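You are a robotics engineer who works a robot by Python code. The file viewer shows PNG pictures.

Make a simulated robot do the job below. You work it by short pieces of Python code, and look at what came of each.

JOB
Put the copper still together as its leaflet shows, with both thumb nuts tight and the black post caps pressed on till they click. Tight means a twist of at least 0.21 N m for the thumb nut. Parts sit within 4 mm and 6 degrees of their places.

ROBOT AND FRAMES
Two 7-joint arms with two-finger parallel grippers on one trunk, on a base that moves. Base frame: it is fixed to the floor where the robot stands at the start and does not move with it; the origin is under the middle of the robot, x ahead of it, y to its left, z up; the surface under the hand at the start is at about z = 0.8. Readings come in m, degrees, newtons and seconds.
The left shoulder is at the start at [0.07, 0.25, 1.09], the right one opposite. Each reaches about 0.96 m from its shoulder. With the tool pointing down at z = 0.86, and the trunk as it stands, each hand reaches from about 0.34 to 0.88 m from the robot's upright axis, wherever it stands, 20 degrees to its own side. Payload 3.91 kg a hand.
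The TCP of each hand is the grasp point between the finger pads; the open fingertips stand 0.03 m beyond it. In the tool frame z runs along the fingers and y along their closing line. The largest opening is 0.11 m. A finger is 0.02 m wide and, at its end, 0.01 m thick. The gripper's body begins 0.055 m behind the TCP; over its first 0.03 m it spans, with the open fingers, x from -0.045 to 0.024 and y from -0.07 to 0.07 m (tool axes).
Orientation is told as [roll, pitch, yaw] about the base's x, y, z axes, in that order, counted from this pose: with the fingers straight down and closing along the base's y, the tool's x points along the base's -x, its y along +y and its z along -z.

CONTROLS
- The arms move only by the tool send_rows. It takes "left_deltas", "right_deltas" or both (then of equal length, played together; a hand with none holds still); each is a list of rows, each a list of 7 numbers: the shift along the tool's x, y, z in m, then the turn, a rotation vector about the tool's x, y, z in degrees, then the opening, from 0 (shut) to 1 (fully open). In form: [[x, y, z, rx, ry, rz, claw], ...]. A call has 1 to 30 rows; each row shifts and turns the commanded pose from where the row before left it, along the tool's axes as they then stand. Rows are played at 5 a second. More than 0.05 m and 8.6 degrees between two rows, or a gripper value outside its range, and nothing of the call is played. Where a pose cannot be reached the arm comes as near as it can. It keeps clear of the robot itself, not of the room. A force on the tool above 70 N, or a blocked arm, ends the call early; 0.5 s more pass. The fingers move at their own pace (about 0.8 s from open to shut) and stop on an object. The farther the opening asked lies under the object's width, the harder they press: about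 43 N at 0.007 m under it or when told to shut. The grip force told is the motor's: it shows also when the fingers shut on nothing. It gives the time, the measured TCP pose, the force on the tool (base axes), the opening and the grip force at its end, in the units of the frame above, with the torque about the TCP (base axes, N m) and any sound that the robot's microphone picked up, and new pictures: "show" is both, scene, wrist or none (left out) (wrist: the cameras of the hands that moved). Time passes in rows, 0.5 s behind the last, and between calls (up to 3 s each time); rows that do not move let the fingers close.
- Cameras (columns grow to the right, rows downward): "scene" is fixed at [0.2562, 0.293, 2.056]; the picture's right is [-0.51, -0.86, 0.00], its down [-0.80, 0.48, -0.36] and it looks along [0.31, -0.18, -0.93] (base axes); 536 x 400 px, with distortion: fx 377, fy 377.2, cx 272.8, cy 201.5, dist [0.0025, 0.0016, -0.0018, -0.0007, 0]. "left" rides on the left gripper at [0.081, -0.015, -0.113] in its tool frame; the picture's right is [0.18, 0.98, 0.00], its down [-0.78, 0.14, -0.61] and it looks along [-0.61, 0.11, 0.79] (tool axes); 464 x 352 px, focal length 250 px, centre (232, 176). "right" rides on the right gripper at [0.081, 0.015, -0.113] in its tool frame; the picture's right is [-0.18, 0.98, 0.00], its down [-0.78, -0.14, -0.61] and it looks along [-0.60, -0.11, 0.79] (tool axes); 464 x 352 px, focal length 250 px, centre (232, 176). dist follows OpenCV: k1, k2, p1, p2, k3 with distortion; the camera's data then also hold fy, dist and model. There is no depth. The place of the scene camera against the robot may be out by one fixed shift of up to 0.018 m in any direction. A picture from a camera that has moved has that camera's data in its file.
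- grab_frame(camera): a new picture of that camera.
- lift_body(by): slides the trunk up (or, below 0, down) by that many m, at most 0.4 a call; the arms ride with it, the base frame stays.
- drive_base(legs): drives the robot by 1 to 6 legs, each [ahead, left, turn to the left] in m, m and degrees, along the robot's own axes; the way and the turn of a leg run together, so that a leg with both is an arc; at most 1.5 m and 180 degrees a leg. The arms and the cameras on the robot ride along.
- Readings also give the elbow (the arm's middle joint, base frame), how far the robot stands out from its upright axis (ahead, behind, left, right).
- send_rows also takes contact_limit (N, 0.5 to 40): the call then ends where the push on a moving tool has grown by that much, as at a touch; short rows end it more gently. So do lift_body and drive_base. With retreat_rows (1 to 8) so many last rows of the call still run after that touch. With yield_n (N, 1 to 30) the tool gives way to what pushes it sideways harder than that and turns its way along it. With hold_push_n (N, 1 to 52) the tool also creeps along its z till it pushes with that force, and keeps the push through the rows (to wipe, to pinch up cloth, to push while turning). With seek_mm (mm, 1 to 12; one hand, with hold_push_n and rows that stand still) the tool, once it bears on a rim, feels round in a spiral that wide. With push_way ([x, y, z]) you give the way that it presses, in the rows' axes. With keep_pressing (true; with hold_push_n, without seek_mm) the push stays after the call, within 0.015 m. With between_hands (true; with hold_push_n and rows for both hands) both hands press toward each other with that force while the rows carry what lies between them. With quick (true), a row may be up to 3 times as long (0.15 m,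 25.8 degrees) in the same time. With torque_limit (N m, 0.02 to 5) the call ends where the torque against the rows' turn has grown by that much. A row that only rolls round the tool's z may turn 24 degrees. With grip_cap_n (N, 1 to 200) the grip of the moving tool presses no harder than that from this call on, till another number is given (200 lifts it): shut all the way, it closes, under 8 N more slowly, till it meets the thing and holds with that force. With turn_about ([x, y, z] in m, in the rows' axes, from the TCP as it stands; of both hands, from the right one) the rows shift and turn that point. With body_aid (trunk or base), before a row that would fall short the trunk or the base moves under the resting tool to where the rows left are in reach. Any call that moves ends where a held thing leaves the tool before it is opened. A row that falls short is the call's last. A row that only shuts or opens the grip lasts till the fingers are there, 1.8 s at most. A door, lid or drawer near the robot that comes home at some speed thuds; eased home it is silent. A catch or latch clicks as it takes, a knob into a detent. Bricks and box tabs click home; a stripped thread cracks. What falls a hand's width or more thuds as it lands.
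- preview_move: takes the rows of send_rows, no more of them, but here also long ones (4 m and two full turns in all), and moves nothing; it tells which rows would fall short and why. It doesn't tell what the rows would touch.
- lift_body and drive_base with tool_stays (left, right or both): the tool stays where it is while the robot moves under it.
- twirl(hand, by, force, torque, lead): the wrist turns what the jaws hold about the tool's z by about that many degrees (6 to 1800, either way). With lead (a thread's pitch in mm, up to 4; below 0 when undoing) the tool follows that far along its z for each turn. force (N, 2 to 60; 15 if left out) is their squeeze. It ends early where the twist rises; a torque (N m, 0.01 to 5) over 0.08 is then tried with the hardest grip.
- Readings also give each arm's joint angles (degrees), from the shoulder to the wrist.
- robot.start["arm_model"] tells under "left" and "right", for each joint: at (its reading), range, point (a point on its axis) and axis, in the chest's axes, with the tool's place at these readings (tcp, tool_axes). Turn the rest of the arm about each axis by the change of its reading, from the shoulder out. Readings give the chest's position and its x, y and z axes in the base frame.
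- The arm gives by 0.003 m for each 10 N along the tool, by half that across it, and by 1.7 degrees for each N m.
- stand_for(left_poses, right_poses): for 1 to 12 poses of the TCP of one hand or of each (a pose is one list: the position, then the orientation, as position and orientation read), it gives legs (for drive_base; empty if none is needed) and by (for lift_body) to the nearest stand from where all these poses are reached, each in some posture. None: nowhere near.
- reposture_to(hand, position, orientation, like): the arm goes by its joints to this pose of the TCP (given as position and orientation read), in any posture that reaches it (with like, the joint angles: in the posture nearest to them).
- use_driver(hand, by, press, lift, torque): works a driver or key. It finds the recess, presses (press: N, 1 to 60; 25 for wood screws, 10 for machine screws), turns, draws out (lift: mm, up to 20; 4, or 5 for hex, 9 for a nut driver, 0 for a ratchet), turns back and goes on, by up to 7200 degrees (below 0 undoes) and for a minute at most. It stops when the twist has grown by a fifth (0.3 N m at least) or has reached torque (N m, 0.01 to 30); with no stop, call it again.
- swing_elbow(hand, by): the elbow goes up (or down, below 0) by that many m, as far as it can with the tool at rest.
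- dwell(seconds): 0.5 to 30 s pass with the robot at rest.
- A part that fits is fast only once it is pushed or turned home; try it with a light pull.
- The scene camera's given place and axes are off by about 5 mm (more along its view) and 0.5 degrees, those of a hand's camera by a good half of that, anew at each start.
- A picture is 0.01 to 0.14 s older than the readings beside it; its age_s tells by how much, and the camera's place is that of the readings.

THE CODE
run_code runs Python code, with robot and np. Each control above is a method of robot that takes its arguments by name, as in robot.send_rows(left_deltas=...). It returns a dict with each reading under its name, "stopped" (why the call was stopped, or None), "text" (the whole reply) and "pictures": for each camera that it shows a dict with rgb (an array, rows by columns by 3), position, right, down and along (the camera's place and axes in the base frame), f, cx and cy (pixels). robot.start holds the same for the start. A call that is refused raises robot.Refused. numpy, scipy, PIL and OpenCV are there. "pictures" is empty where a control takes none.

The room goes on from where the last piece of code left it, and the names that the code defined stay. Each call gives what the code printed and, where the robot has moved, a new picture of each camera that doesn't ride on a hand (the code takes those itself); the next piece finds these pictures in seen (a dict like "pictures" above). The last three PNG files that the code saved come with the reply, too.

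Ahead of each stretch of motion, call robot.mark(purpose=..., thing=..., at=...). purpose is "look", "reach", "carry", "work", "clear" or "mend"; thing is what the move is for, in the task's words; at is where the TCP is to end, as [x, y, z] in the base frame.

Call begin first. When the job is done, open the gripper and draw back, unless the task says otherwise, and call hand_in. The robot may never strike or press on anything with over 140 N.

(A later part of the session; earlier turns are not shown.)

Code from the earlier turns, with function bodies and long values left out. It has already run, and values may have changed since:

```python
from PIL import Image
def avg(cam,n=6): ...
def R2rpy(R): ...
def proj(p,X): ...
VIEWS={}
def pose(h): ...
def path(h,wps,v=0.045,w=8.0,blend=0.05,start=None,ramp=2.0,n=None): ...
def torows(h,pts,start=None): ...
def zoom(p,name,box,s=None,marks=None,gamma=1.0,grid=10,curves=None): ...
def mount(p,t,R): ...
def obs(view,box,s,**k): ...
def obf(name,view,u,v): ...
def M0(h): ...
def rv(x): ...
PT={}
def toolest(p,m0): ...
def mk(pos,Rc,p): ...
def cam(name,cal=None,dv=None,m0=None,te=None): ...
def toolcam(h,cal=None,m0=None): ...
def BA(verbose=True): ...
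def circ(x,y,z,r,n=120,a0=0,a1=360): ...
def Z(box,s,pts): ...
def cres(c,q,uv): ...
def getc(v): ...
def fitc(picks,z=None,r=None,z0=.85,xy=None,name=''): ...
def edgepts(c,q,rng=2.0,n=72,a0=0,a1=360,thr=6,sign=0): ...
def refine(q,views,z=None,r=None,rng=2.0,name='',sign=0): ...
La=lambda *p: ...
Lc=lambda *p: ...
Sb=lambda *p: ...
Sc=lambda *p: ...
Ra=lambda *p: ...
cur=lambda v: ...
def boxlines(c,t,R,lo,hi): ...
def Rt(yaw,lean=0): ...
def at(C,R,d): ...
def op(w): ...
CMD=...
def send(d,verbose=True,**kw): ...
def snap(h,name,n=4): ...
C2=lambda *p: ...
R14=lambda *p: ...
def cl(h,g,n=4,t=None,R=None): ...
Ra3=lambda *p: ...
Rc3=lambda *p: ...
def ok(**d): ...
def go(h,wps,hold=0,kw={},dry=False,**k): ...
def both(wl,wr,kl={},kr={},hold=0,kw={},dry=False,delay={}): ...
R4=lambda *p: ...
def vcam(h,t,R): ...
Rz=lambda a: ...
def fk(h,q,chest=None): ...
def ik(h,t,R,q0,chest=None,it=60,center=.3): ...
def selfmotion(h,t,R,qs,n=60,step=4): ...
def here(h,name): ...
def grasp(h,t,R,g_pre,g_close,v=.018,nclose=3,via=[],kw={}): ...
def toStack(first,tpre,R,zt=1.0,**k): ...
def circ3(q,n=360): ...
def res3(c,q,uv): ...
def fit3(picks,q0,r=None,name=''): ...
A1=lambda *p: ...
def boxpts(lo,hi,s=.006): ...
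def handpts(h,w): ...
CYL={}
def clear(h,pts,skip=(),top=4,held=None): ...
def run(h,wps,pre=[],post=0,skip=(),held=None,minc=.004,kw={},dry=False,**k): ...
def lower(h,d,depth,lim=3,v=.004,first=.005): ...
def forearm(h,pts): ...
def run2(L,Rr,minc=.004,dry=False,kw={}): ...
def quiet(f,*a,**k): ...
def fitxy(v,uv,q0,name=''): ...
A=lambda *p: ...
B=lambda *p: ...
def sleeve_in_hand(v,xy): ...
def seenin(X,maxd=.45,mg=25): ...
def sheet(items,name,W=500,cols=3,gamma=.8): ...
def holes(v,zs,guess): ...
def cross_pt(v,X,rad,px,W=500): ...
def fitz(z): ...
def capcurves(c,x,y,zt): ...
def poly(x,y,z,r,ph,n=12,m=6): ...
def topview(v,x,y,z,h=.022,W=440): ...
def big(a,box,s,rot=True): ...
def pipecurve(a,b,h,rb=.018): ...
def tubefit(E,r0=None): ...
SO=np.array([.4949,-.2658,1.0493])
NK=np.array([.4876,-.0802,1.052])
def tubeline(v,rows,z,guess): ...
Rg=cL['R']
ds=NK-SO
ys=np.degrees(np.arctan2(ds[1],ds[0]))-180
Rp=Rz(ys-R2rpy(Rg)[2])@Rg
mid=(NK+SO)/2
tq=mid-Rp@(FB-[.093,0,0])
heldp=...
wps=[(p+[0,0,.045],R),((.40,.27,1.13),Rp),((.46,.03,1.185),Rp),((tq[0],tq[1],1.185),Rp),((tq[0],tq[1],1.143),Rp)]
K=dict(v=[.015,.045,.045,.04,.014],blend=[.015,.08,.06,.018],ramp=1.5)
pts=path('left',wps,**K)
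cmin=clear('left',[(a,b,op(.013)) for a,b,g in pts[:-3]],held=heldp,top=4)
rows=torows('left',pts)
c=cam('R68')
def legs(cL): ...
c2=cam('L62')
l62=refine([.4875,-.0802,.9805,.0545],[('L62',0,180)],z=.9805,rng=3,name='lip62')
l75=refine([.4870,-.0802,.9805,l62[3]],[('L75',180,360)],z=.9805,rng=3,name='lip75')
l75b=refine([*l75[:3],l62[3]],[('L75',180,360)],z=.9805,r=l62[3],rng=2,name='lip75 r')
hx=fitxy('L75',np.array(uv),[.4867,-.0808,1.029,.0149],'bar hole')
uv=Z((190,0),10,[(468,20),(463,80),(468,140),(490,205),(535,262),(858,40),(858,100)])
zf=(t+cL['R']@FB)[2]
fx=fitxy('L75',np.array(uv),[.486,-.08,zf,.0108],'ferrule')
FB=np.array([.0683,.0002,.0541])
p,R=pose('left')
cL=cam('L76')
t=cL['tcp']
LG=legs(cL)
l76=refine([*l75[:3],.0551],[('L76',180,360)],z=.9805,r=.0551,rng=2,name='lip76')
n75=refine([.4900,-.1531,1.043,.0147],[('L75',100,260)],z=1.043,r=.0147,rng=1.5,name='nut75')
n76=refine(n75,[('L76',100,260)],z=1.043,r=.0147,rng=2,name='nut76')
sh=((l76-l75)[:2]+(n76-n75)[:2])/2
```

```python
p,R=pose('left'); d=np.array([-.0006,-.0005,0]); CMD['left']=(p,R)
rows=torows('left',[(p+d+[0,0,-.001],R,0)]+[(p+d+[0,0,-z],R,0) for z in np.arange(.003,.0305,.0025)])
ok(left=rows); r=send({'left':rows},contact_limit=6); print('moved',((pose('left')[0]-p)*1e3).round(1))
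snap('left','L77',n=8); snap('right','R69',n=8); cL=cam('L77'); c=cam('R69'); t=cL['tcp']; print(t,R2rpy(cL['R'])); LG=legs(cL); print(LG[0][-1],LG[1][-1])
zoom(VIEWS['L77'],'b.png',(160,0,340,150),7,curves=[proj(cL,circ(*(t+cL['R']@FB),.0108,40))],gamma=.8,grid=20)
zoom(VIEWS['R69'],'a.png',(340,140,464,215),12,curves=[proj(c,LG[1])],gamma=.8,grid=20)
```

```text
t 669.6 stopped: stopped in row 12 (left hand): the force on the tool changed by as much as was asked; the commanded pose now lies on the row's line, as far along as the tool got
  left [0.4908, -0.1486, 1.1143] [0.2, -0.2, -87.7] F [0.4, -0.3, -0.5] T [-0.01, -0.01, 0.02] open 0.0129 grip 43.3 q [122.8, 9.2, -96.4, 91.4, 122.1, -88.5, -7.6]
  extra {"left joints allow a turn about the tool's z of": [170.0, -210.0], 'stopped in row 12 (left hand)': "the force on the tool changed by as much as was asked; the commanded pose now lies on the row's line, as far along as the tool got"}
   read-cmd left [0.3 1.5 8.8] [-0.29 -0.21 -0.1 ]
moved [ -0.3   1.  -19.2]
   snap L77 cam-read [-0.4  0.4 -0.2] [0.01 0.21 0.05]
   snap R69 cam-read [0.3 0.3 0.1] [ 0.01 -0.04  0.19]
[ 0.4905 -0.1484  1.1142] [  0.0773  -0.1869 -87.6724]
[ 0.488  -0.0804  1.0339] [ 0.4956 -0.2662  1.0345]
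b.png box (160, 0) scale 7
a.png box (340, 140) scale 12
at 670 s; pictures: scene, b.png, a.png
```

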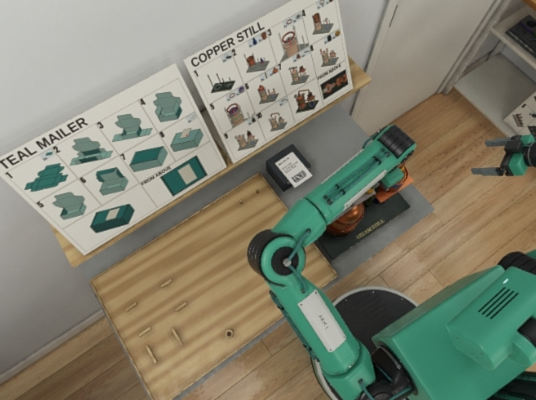

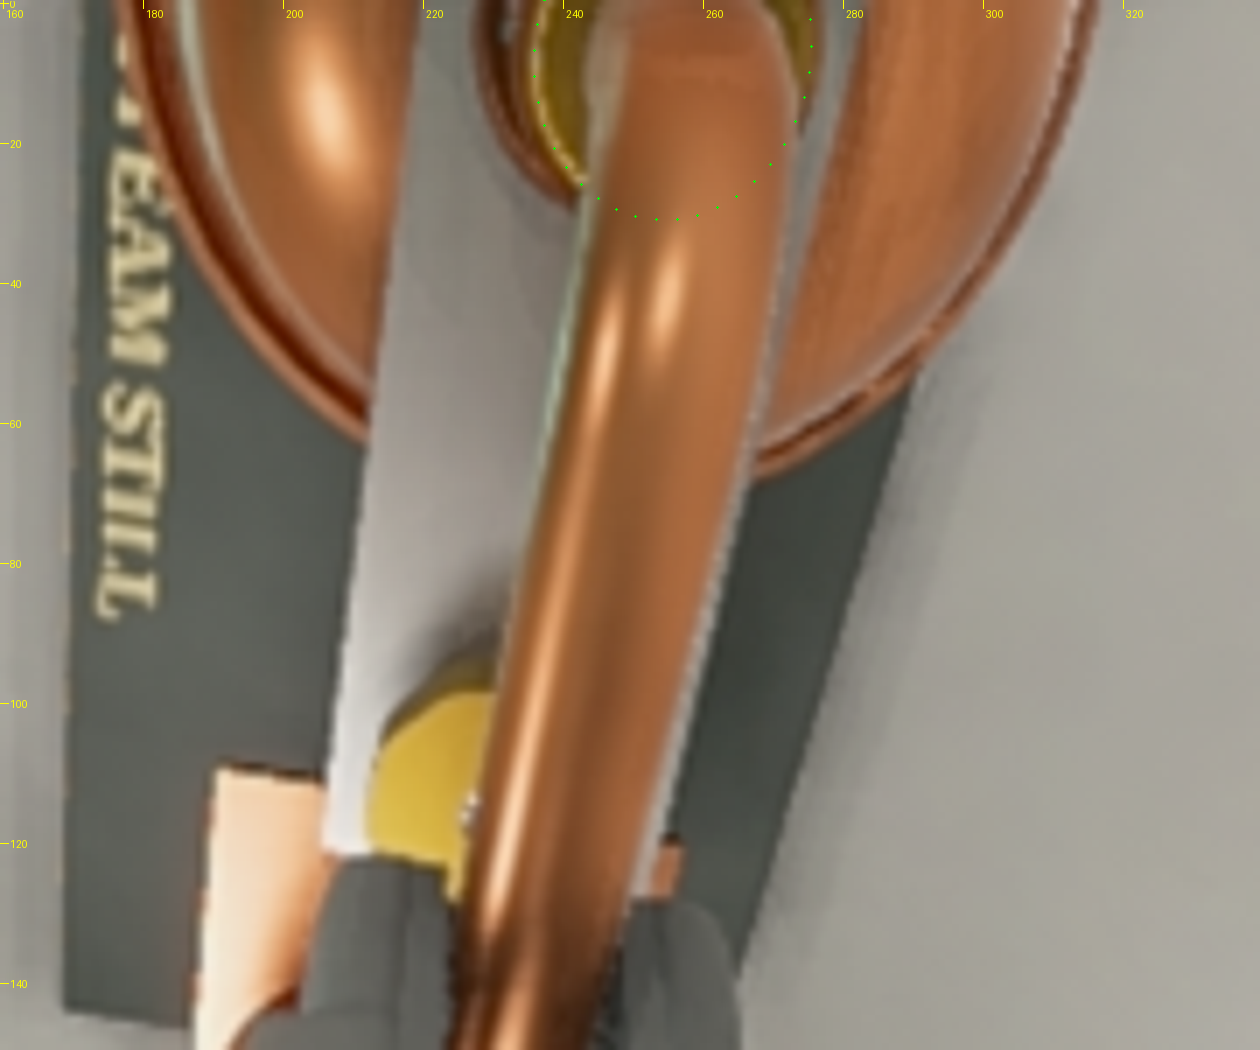

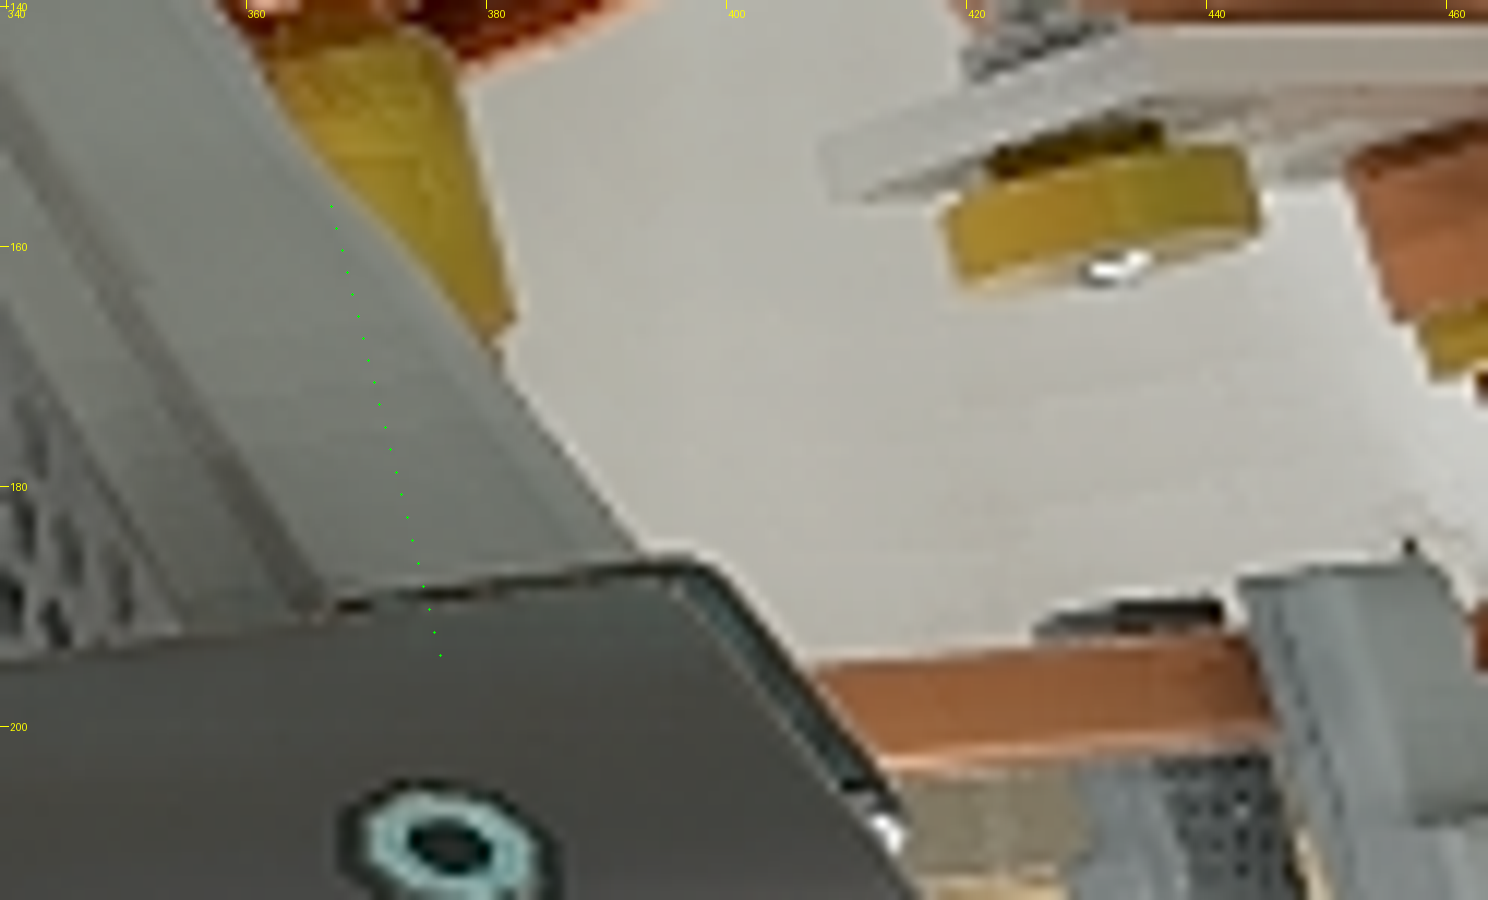

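```python
robot.mark(purpose='work',thing='bridge pipe',at=[.4905,-.1484,1.113])
p,R=pose('left'); CMD['left']=(p,R)
r=send({'left':[[0,0,.002,0,0,0,0]]*2+[[0,0,0,0,0,0,0]]*2}); print(((pose('left')[0]-p)*1e3).round(1))
snap('right','R70',n=8)
zoom(VIEWS['R70'],'a.png',(340,140,464,215),12,gamma=.8,grid=20)
```

```text
t 670.5 stopped: None
  left [0.4909, -0.1488, 1.1142] [0.1, -0.2, -87.7] F [0.1, 1.4, 6.7] T [0.02, 0.1, -0.04] open 0.0129 grip 43.2 q [122.7, 9.1, -96.4, 91.2, 122.1, -88.6, -7.7]
  extra {'left_mean force': [-0.32, 2.06, 6.16], 'right_mean force': [0.04, 0.16, 0.09], "left joints allow a turn about the tool's z of": [170.0, -210.0]}
   read-cmd left [ 0.1 -0.2  3.9] [-0.   0.1 -0. ]
[ 0.1 -0.2 -0.1]
   snap R70 cam-read [ 0.2  0.3 -0. ] [-0.   -0.06  0.18]
a.png box (340, 140) scale 12
at 671 s; pictures: scene, a.png
```

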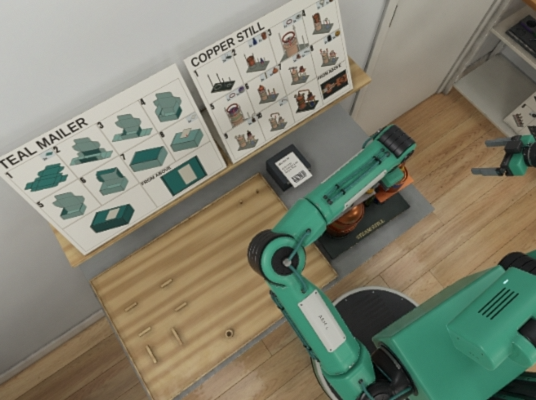

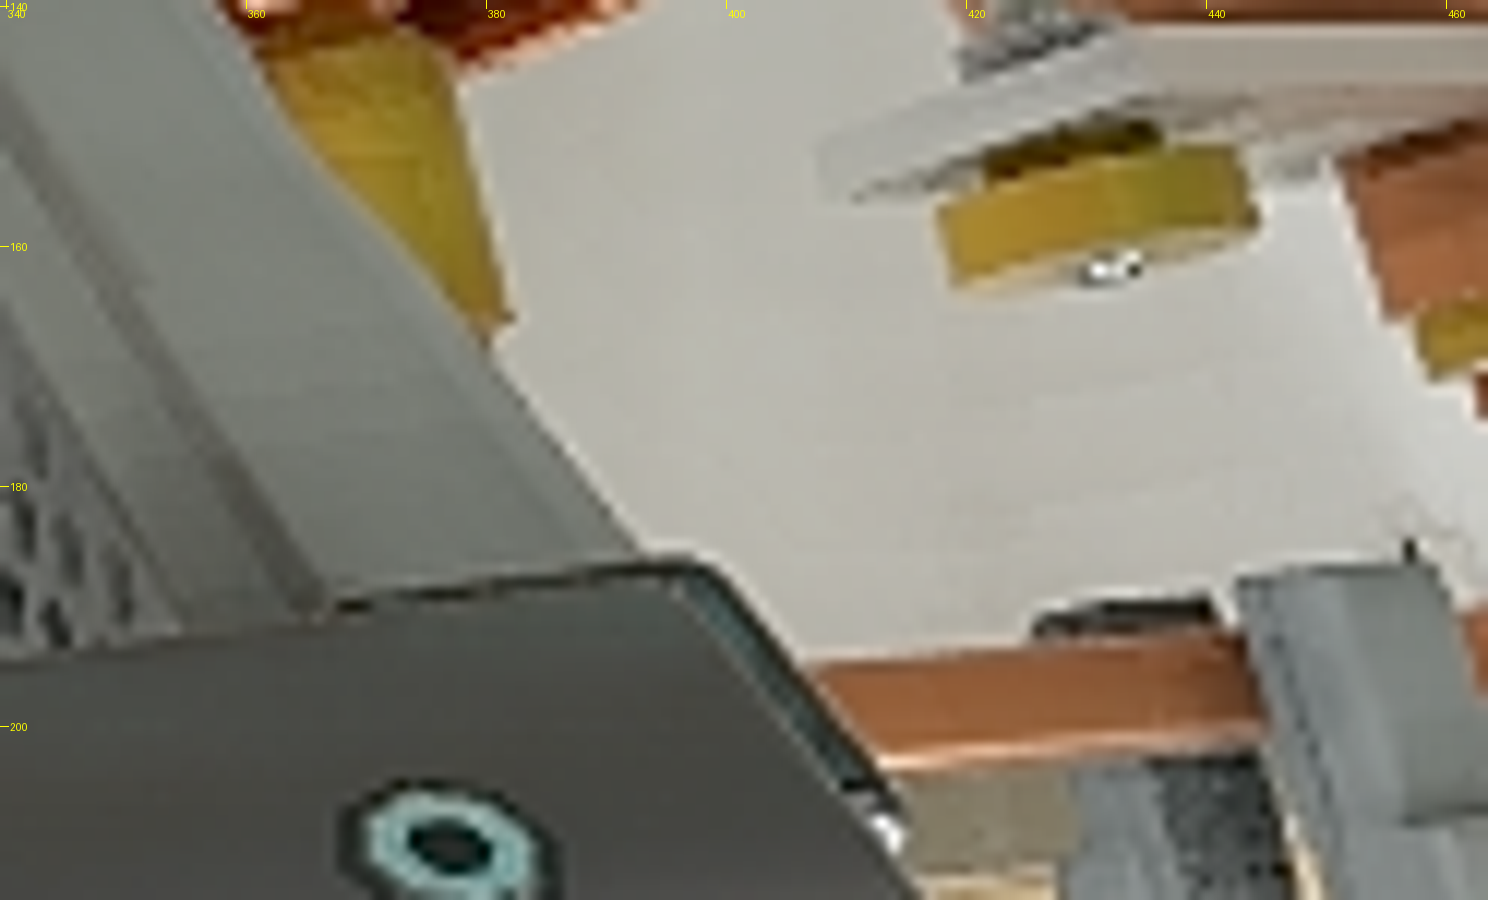

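```python
p,R=pose('left'); CYL['pipeT']=(.4912,-.173,.0,1.09,1.102); CYL.pop('pipeT')
for i,s in enumerate(np.linspace(0,1,14)): x=NK+(SO-NK)*s; CYL['br%d'%i]=(x[0],x[1],.007,1.085,1.104)
fin=np.array([.385,.075,1.19]); Rf=Rt(-62,24)
wps=[(p+[0,0,.05],R,op(.06)),((.44,-.03,1.20),Rt(-76,10),op(.08)),(fin,Rf,op(.095))]
K=dict(v=[.022,.04,.04],blend=[.02,.06],start=(p,R,op(.045)),ramp=1.5)
pts=path('left',wps,**K); cmin=clear('left',pts,top=3); forearm('left',pts)
rows=[[0,0,-.0035,0,0,0,0]]+[[0,0,0,0,0,0,op(.045)]]*2+torows('left',pts); ok(left=rows); assert cmin>.01
robot.mark(purpose='clear',thing='bridge pipe',at=fin.tolist())
r=send({'left':rows})
snap('left','L78',n=8); snap('right','R71',n=8); S6=avg('scene',8); S6['hand']=None; VIEWS['S6']=S6
Image.fromarray(VIEWS['L78']['rgb']).rotate(180).resize((1392,1056),Image.BICUBIC).save('b.png')
Image.fromarray(VIEWS['R71']['rgb']).crop((250,0,464,230)).rotate(180).resize((1070,1150),Image.BICUBIC).save('a.png')
zoom(S6,'s.png',(80,130,440,400),4,grid=20)
```

```text
clearance left [('br5', 17, 'fing', 0), ('br4', 17, 'fing', 0), ('br6', 18, 'fing', 0)]
forearm left 156 ('br0', 0) end q [134.  55. -89. 125. 127. -81.  14.] elbow [0.25 0.48 1.26]
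t 674.8 stopped: None
  left [0.3837, 0.0739, 1.1886] [0.1, -24.0, -62.3] F [0.5, 0.5, 0.1] T [0.02, -0.03, -0.02] open 0.0946 grip 0.0 q [134.2, 54.5, -89.2, 125.5, 127.1, -80.3, 14.2]
  extra {"left joints allow a turn about the tool's z of": [200.0, -170.0]}
   read-cmd left [-1.1 -1.3 -0.8] [ 0.04  0.02 -0.26]
   snap L78 cam-read [-0.8 -0.5  0.3] [0.08 0.12 0.19]
   snap R71 cam-read [ 0.2  0.2 -0. ] [-0.01 -0.04  0.18]
s.png box (80, 130) scale 4
at 675 s; pictures: scene, b.png, a.png, s.png
```

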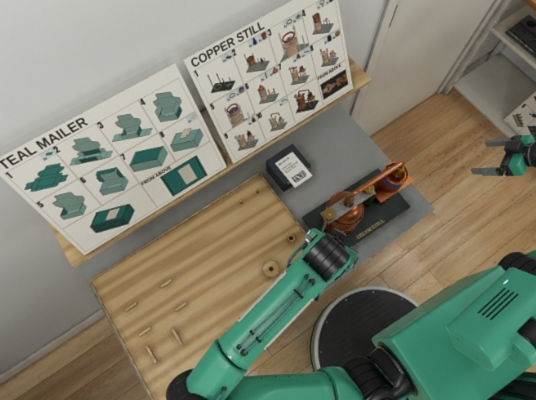

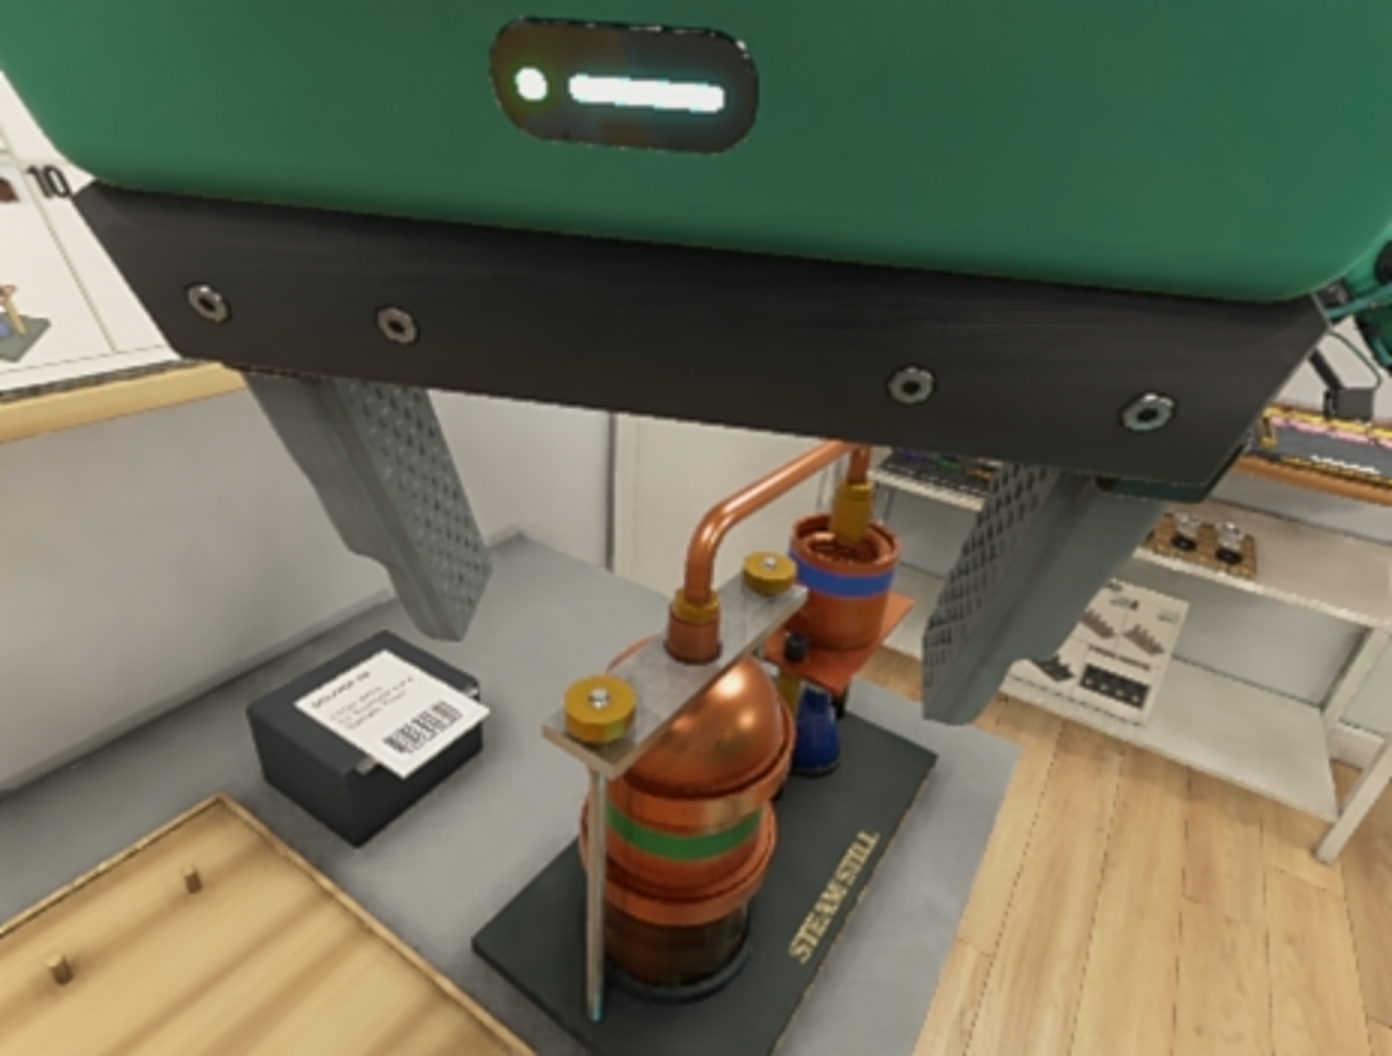

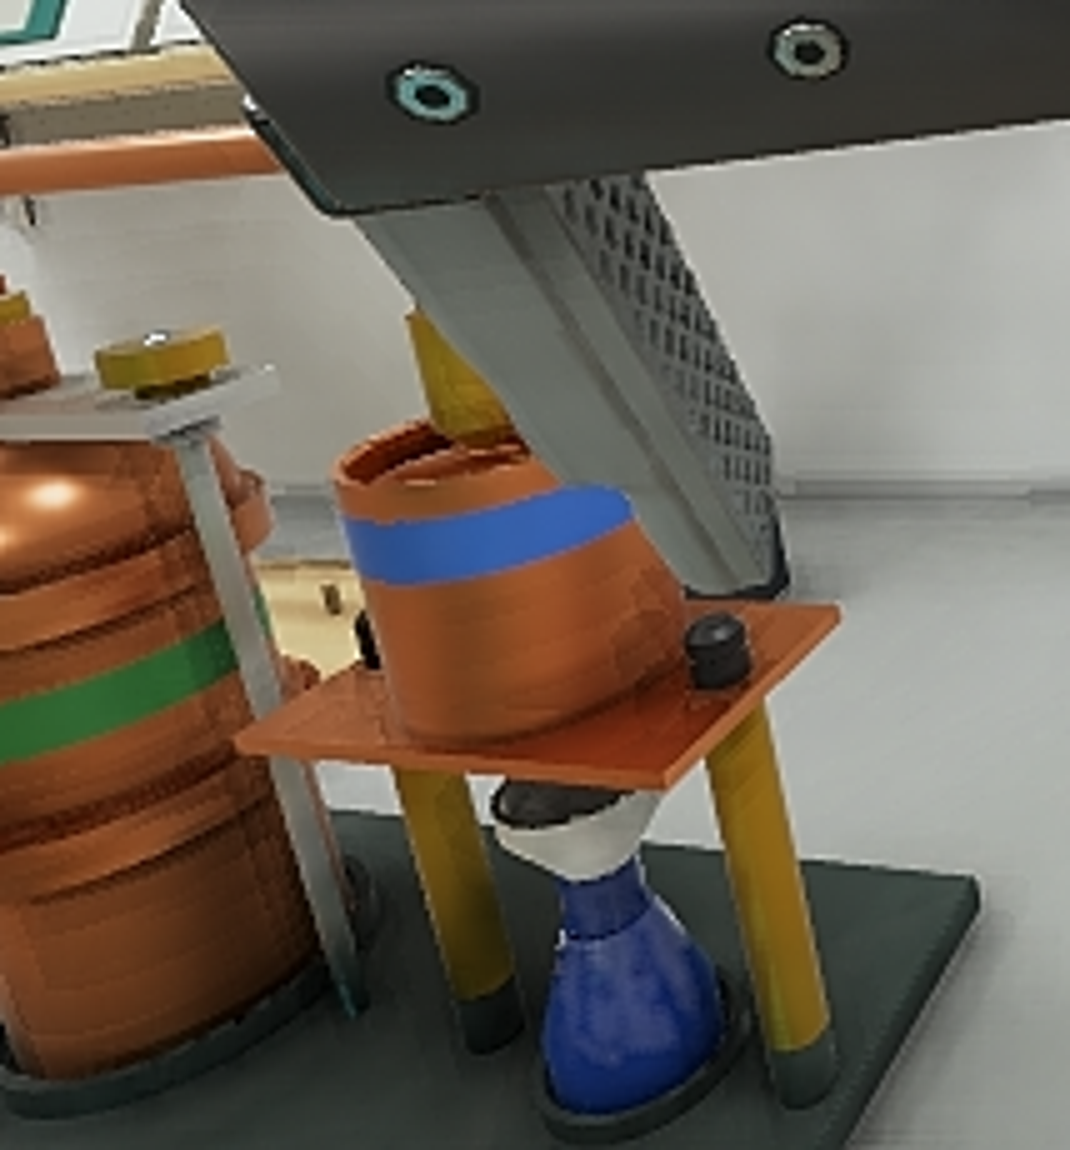

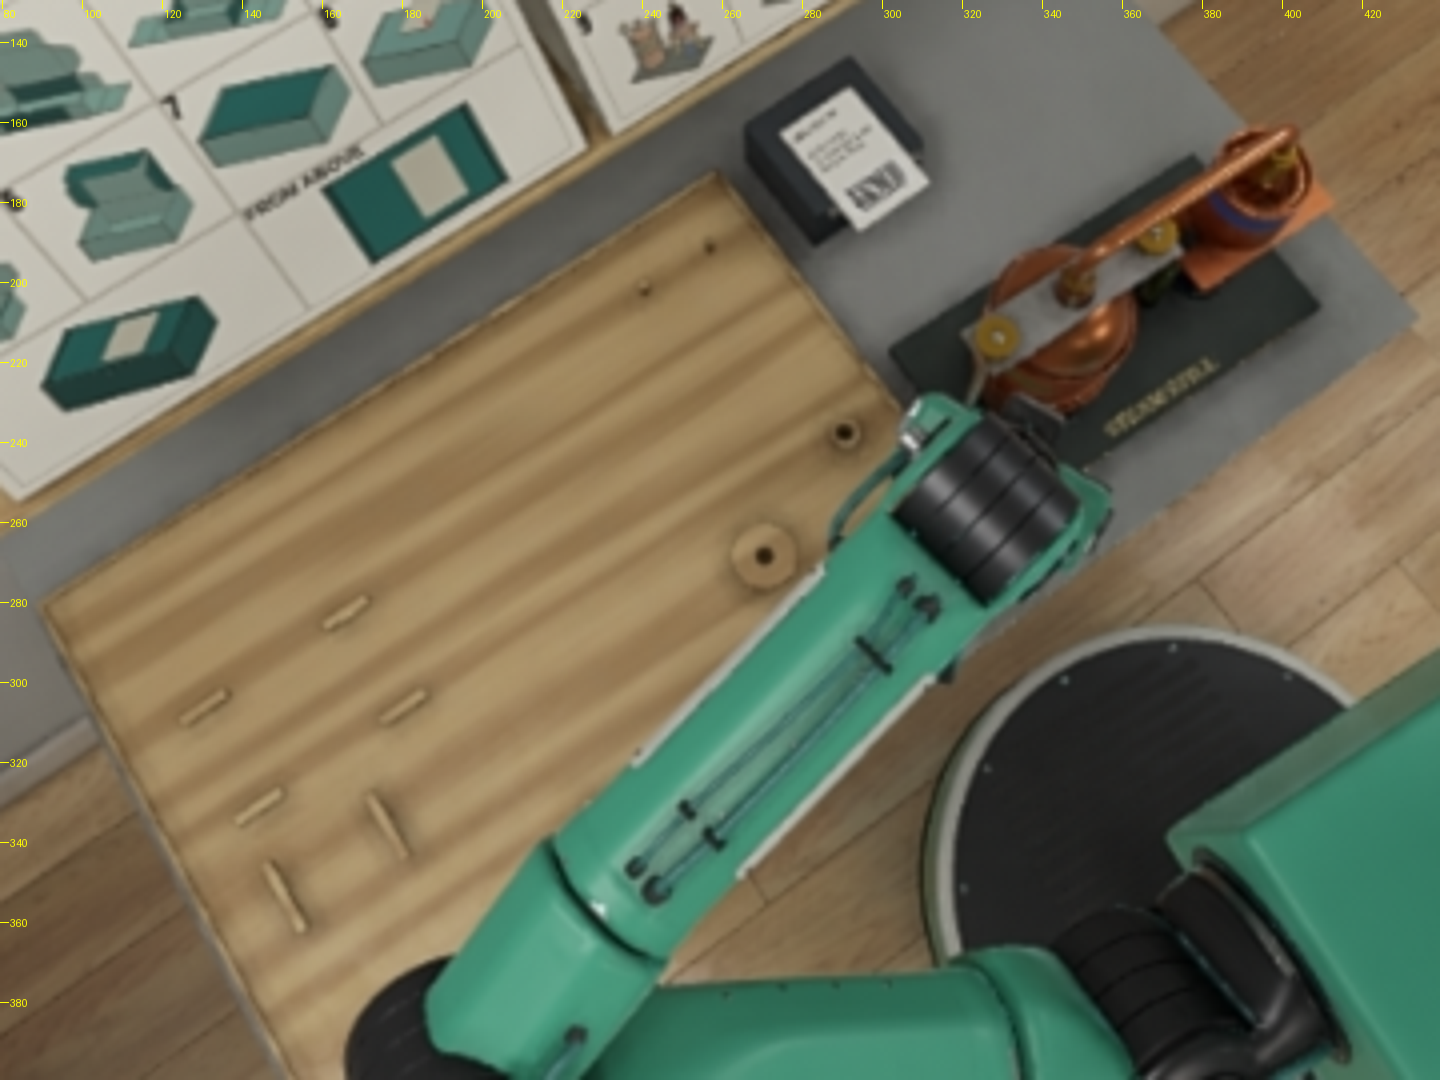

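```python
cL=cam('L78'); c=cam('R71')
PC=pipecurve([*NK[:2],1.06],[*SO[:2],1.06],1.097)
cv=[PC,circ(*NK[:2],1.059,.0108,24),circ(*SO[:2],1.058,.0108,24),circ(.4835,-.0088,1.043,.015,24),circ(.4904,-.1528,1.043,.015,24)]
zoom(VIEWS['L78'],'b.png',(150,90,300,215),9,curves=[proj(cL,x) for x in cv],gamma=.8,grid=20)
pm=(PT['post1']+PT['post2'])/2
zoom(VIEWS['R71'],'a.png',(290,0,400,90),12,curves=[proj(c,[[pm[0],pm[1],z] for z in np.arange(.815,.93,.004)]),proj(c,circ(*pm[:2],.9125,.023,40)),proj(c,circ(*pm[:2],.886,.011,24))],gamma=.8,grid=20)
```

```text
b.png box (150, 90) scale 9
a.png box (290, 0) scale 12
at 675 s; pictures: b.png, a.png
```

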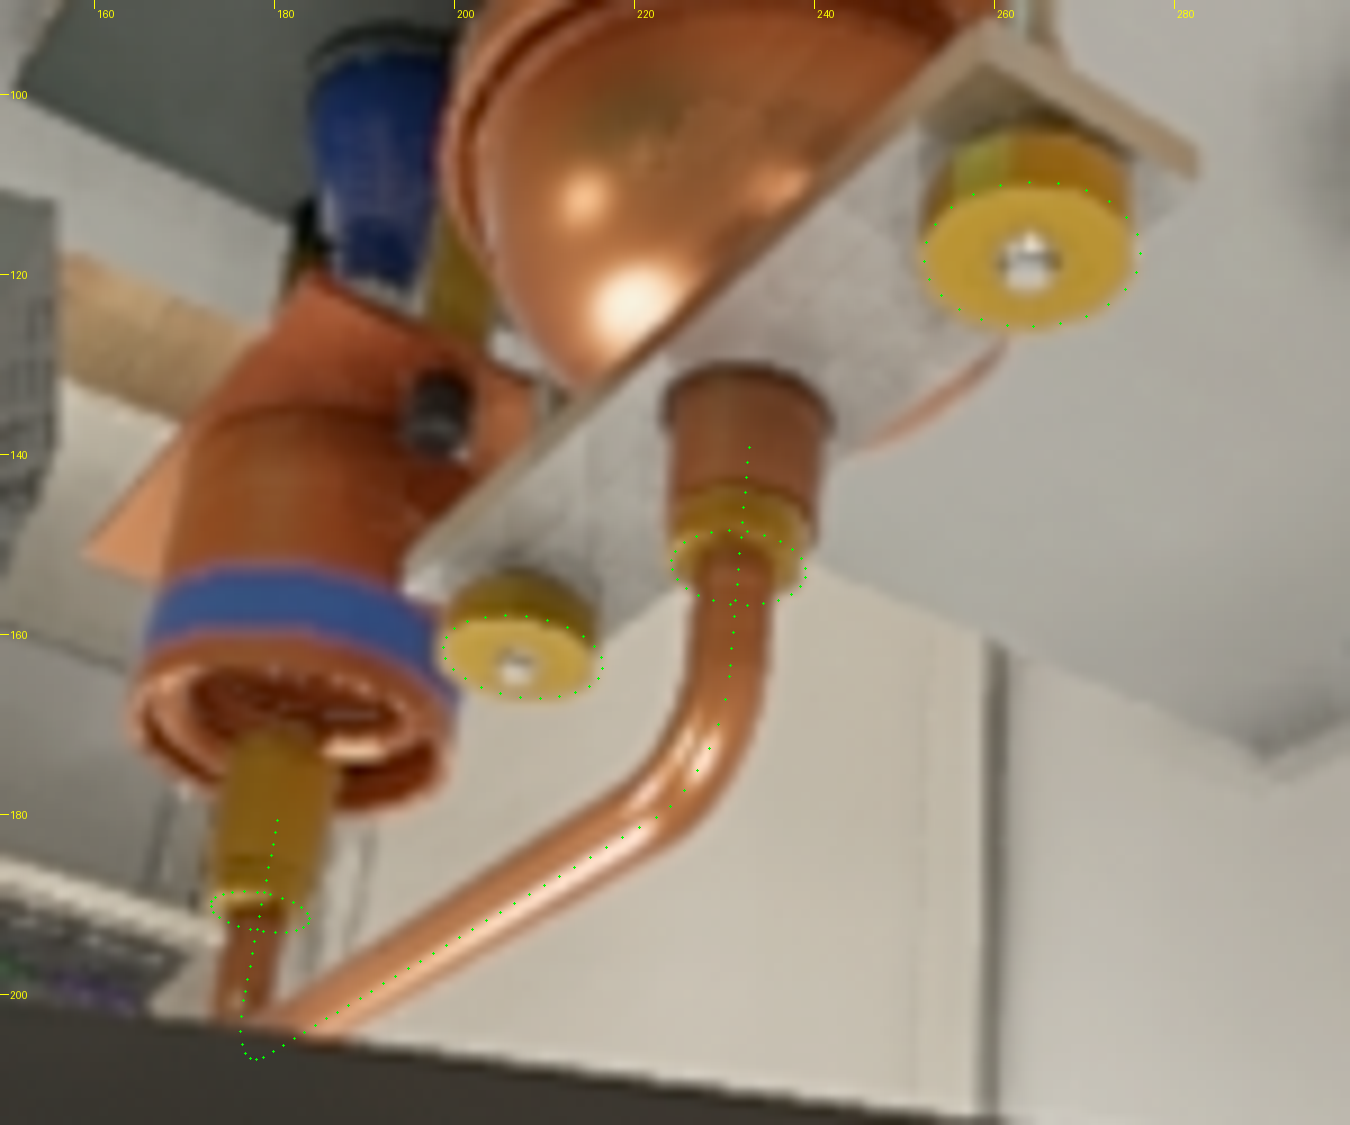

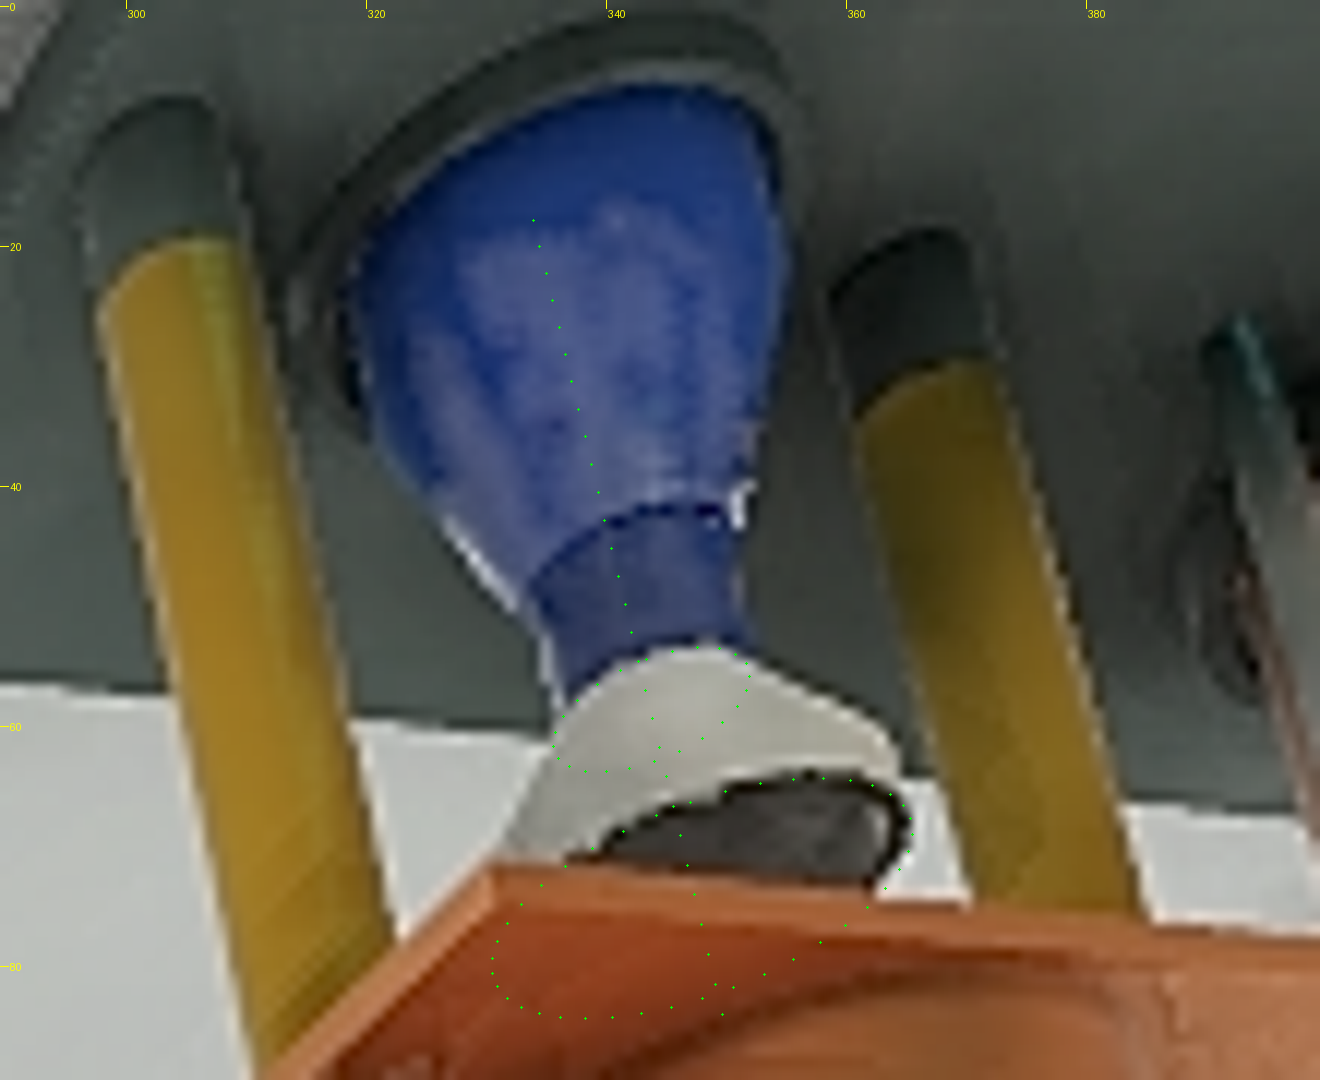

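Request:
hand_in()

```text
Handed in.
```

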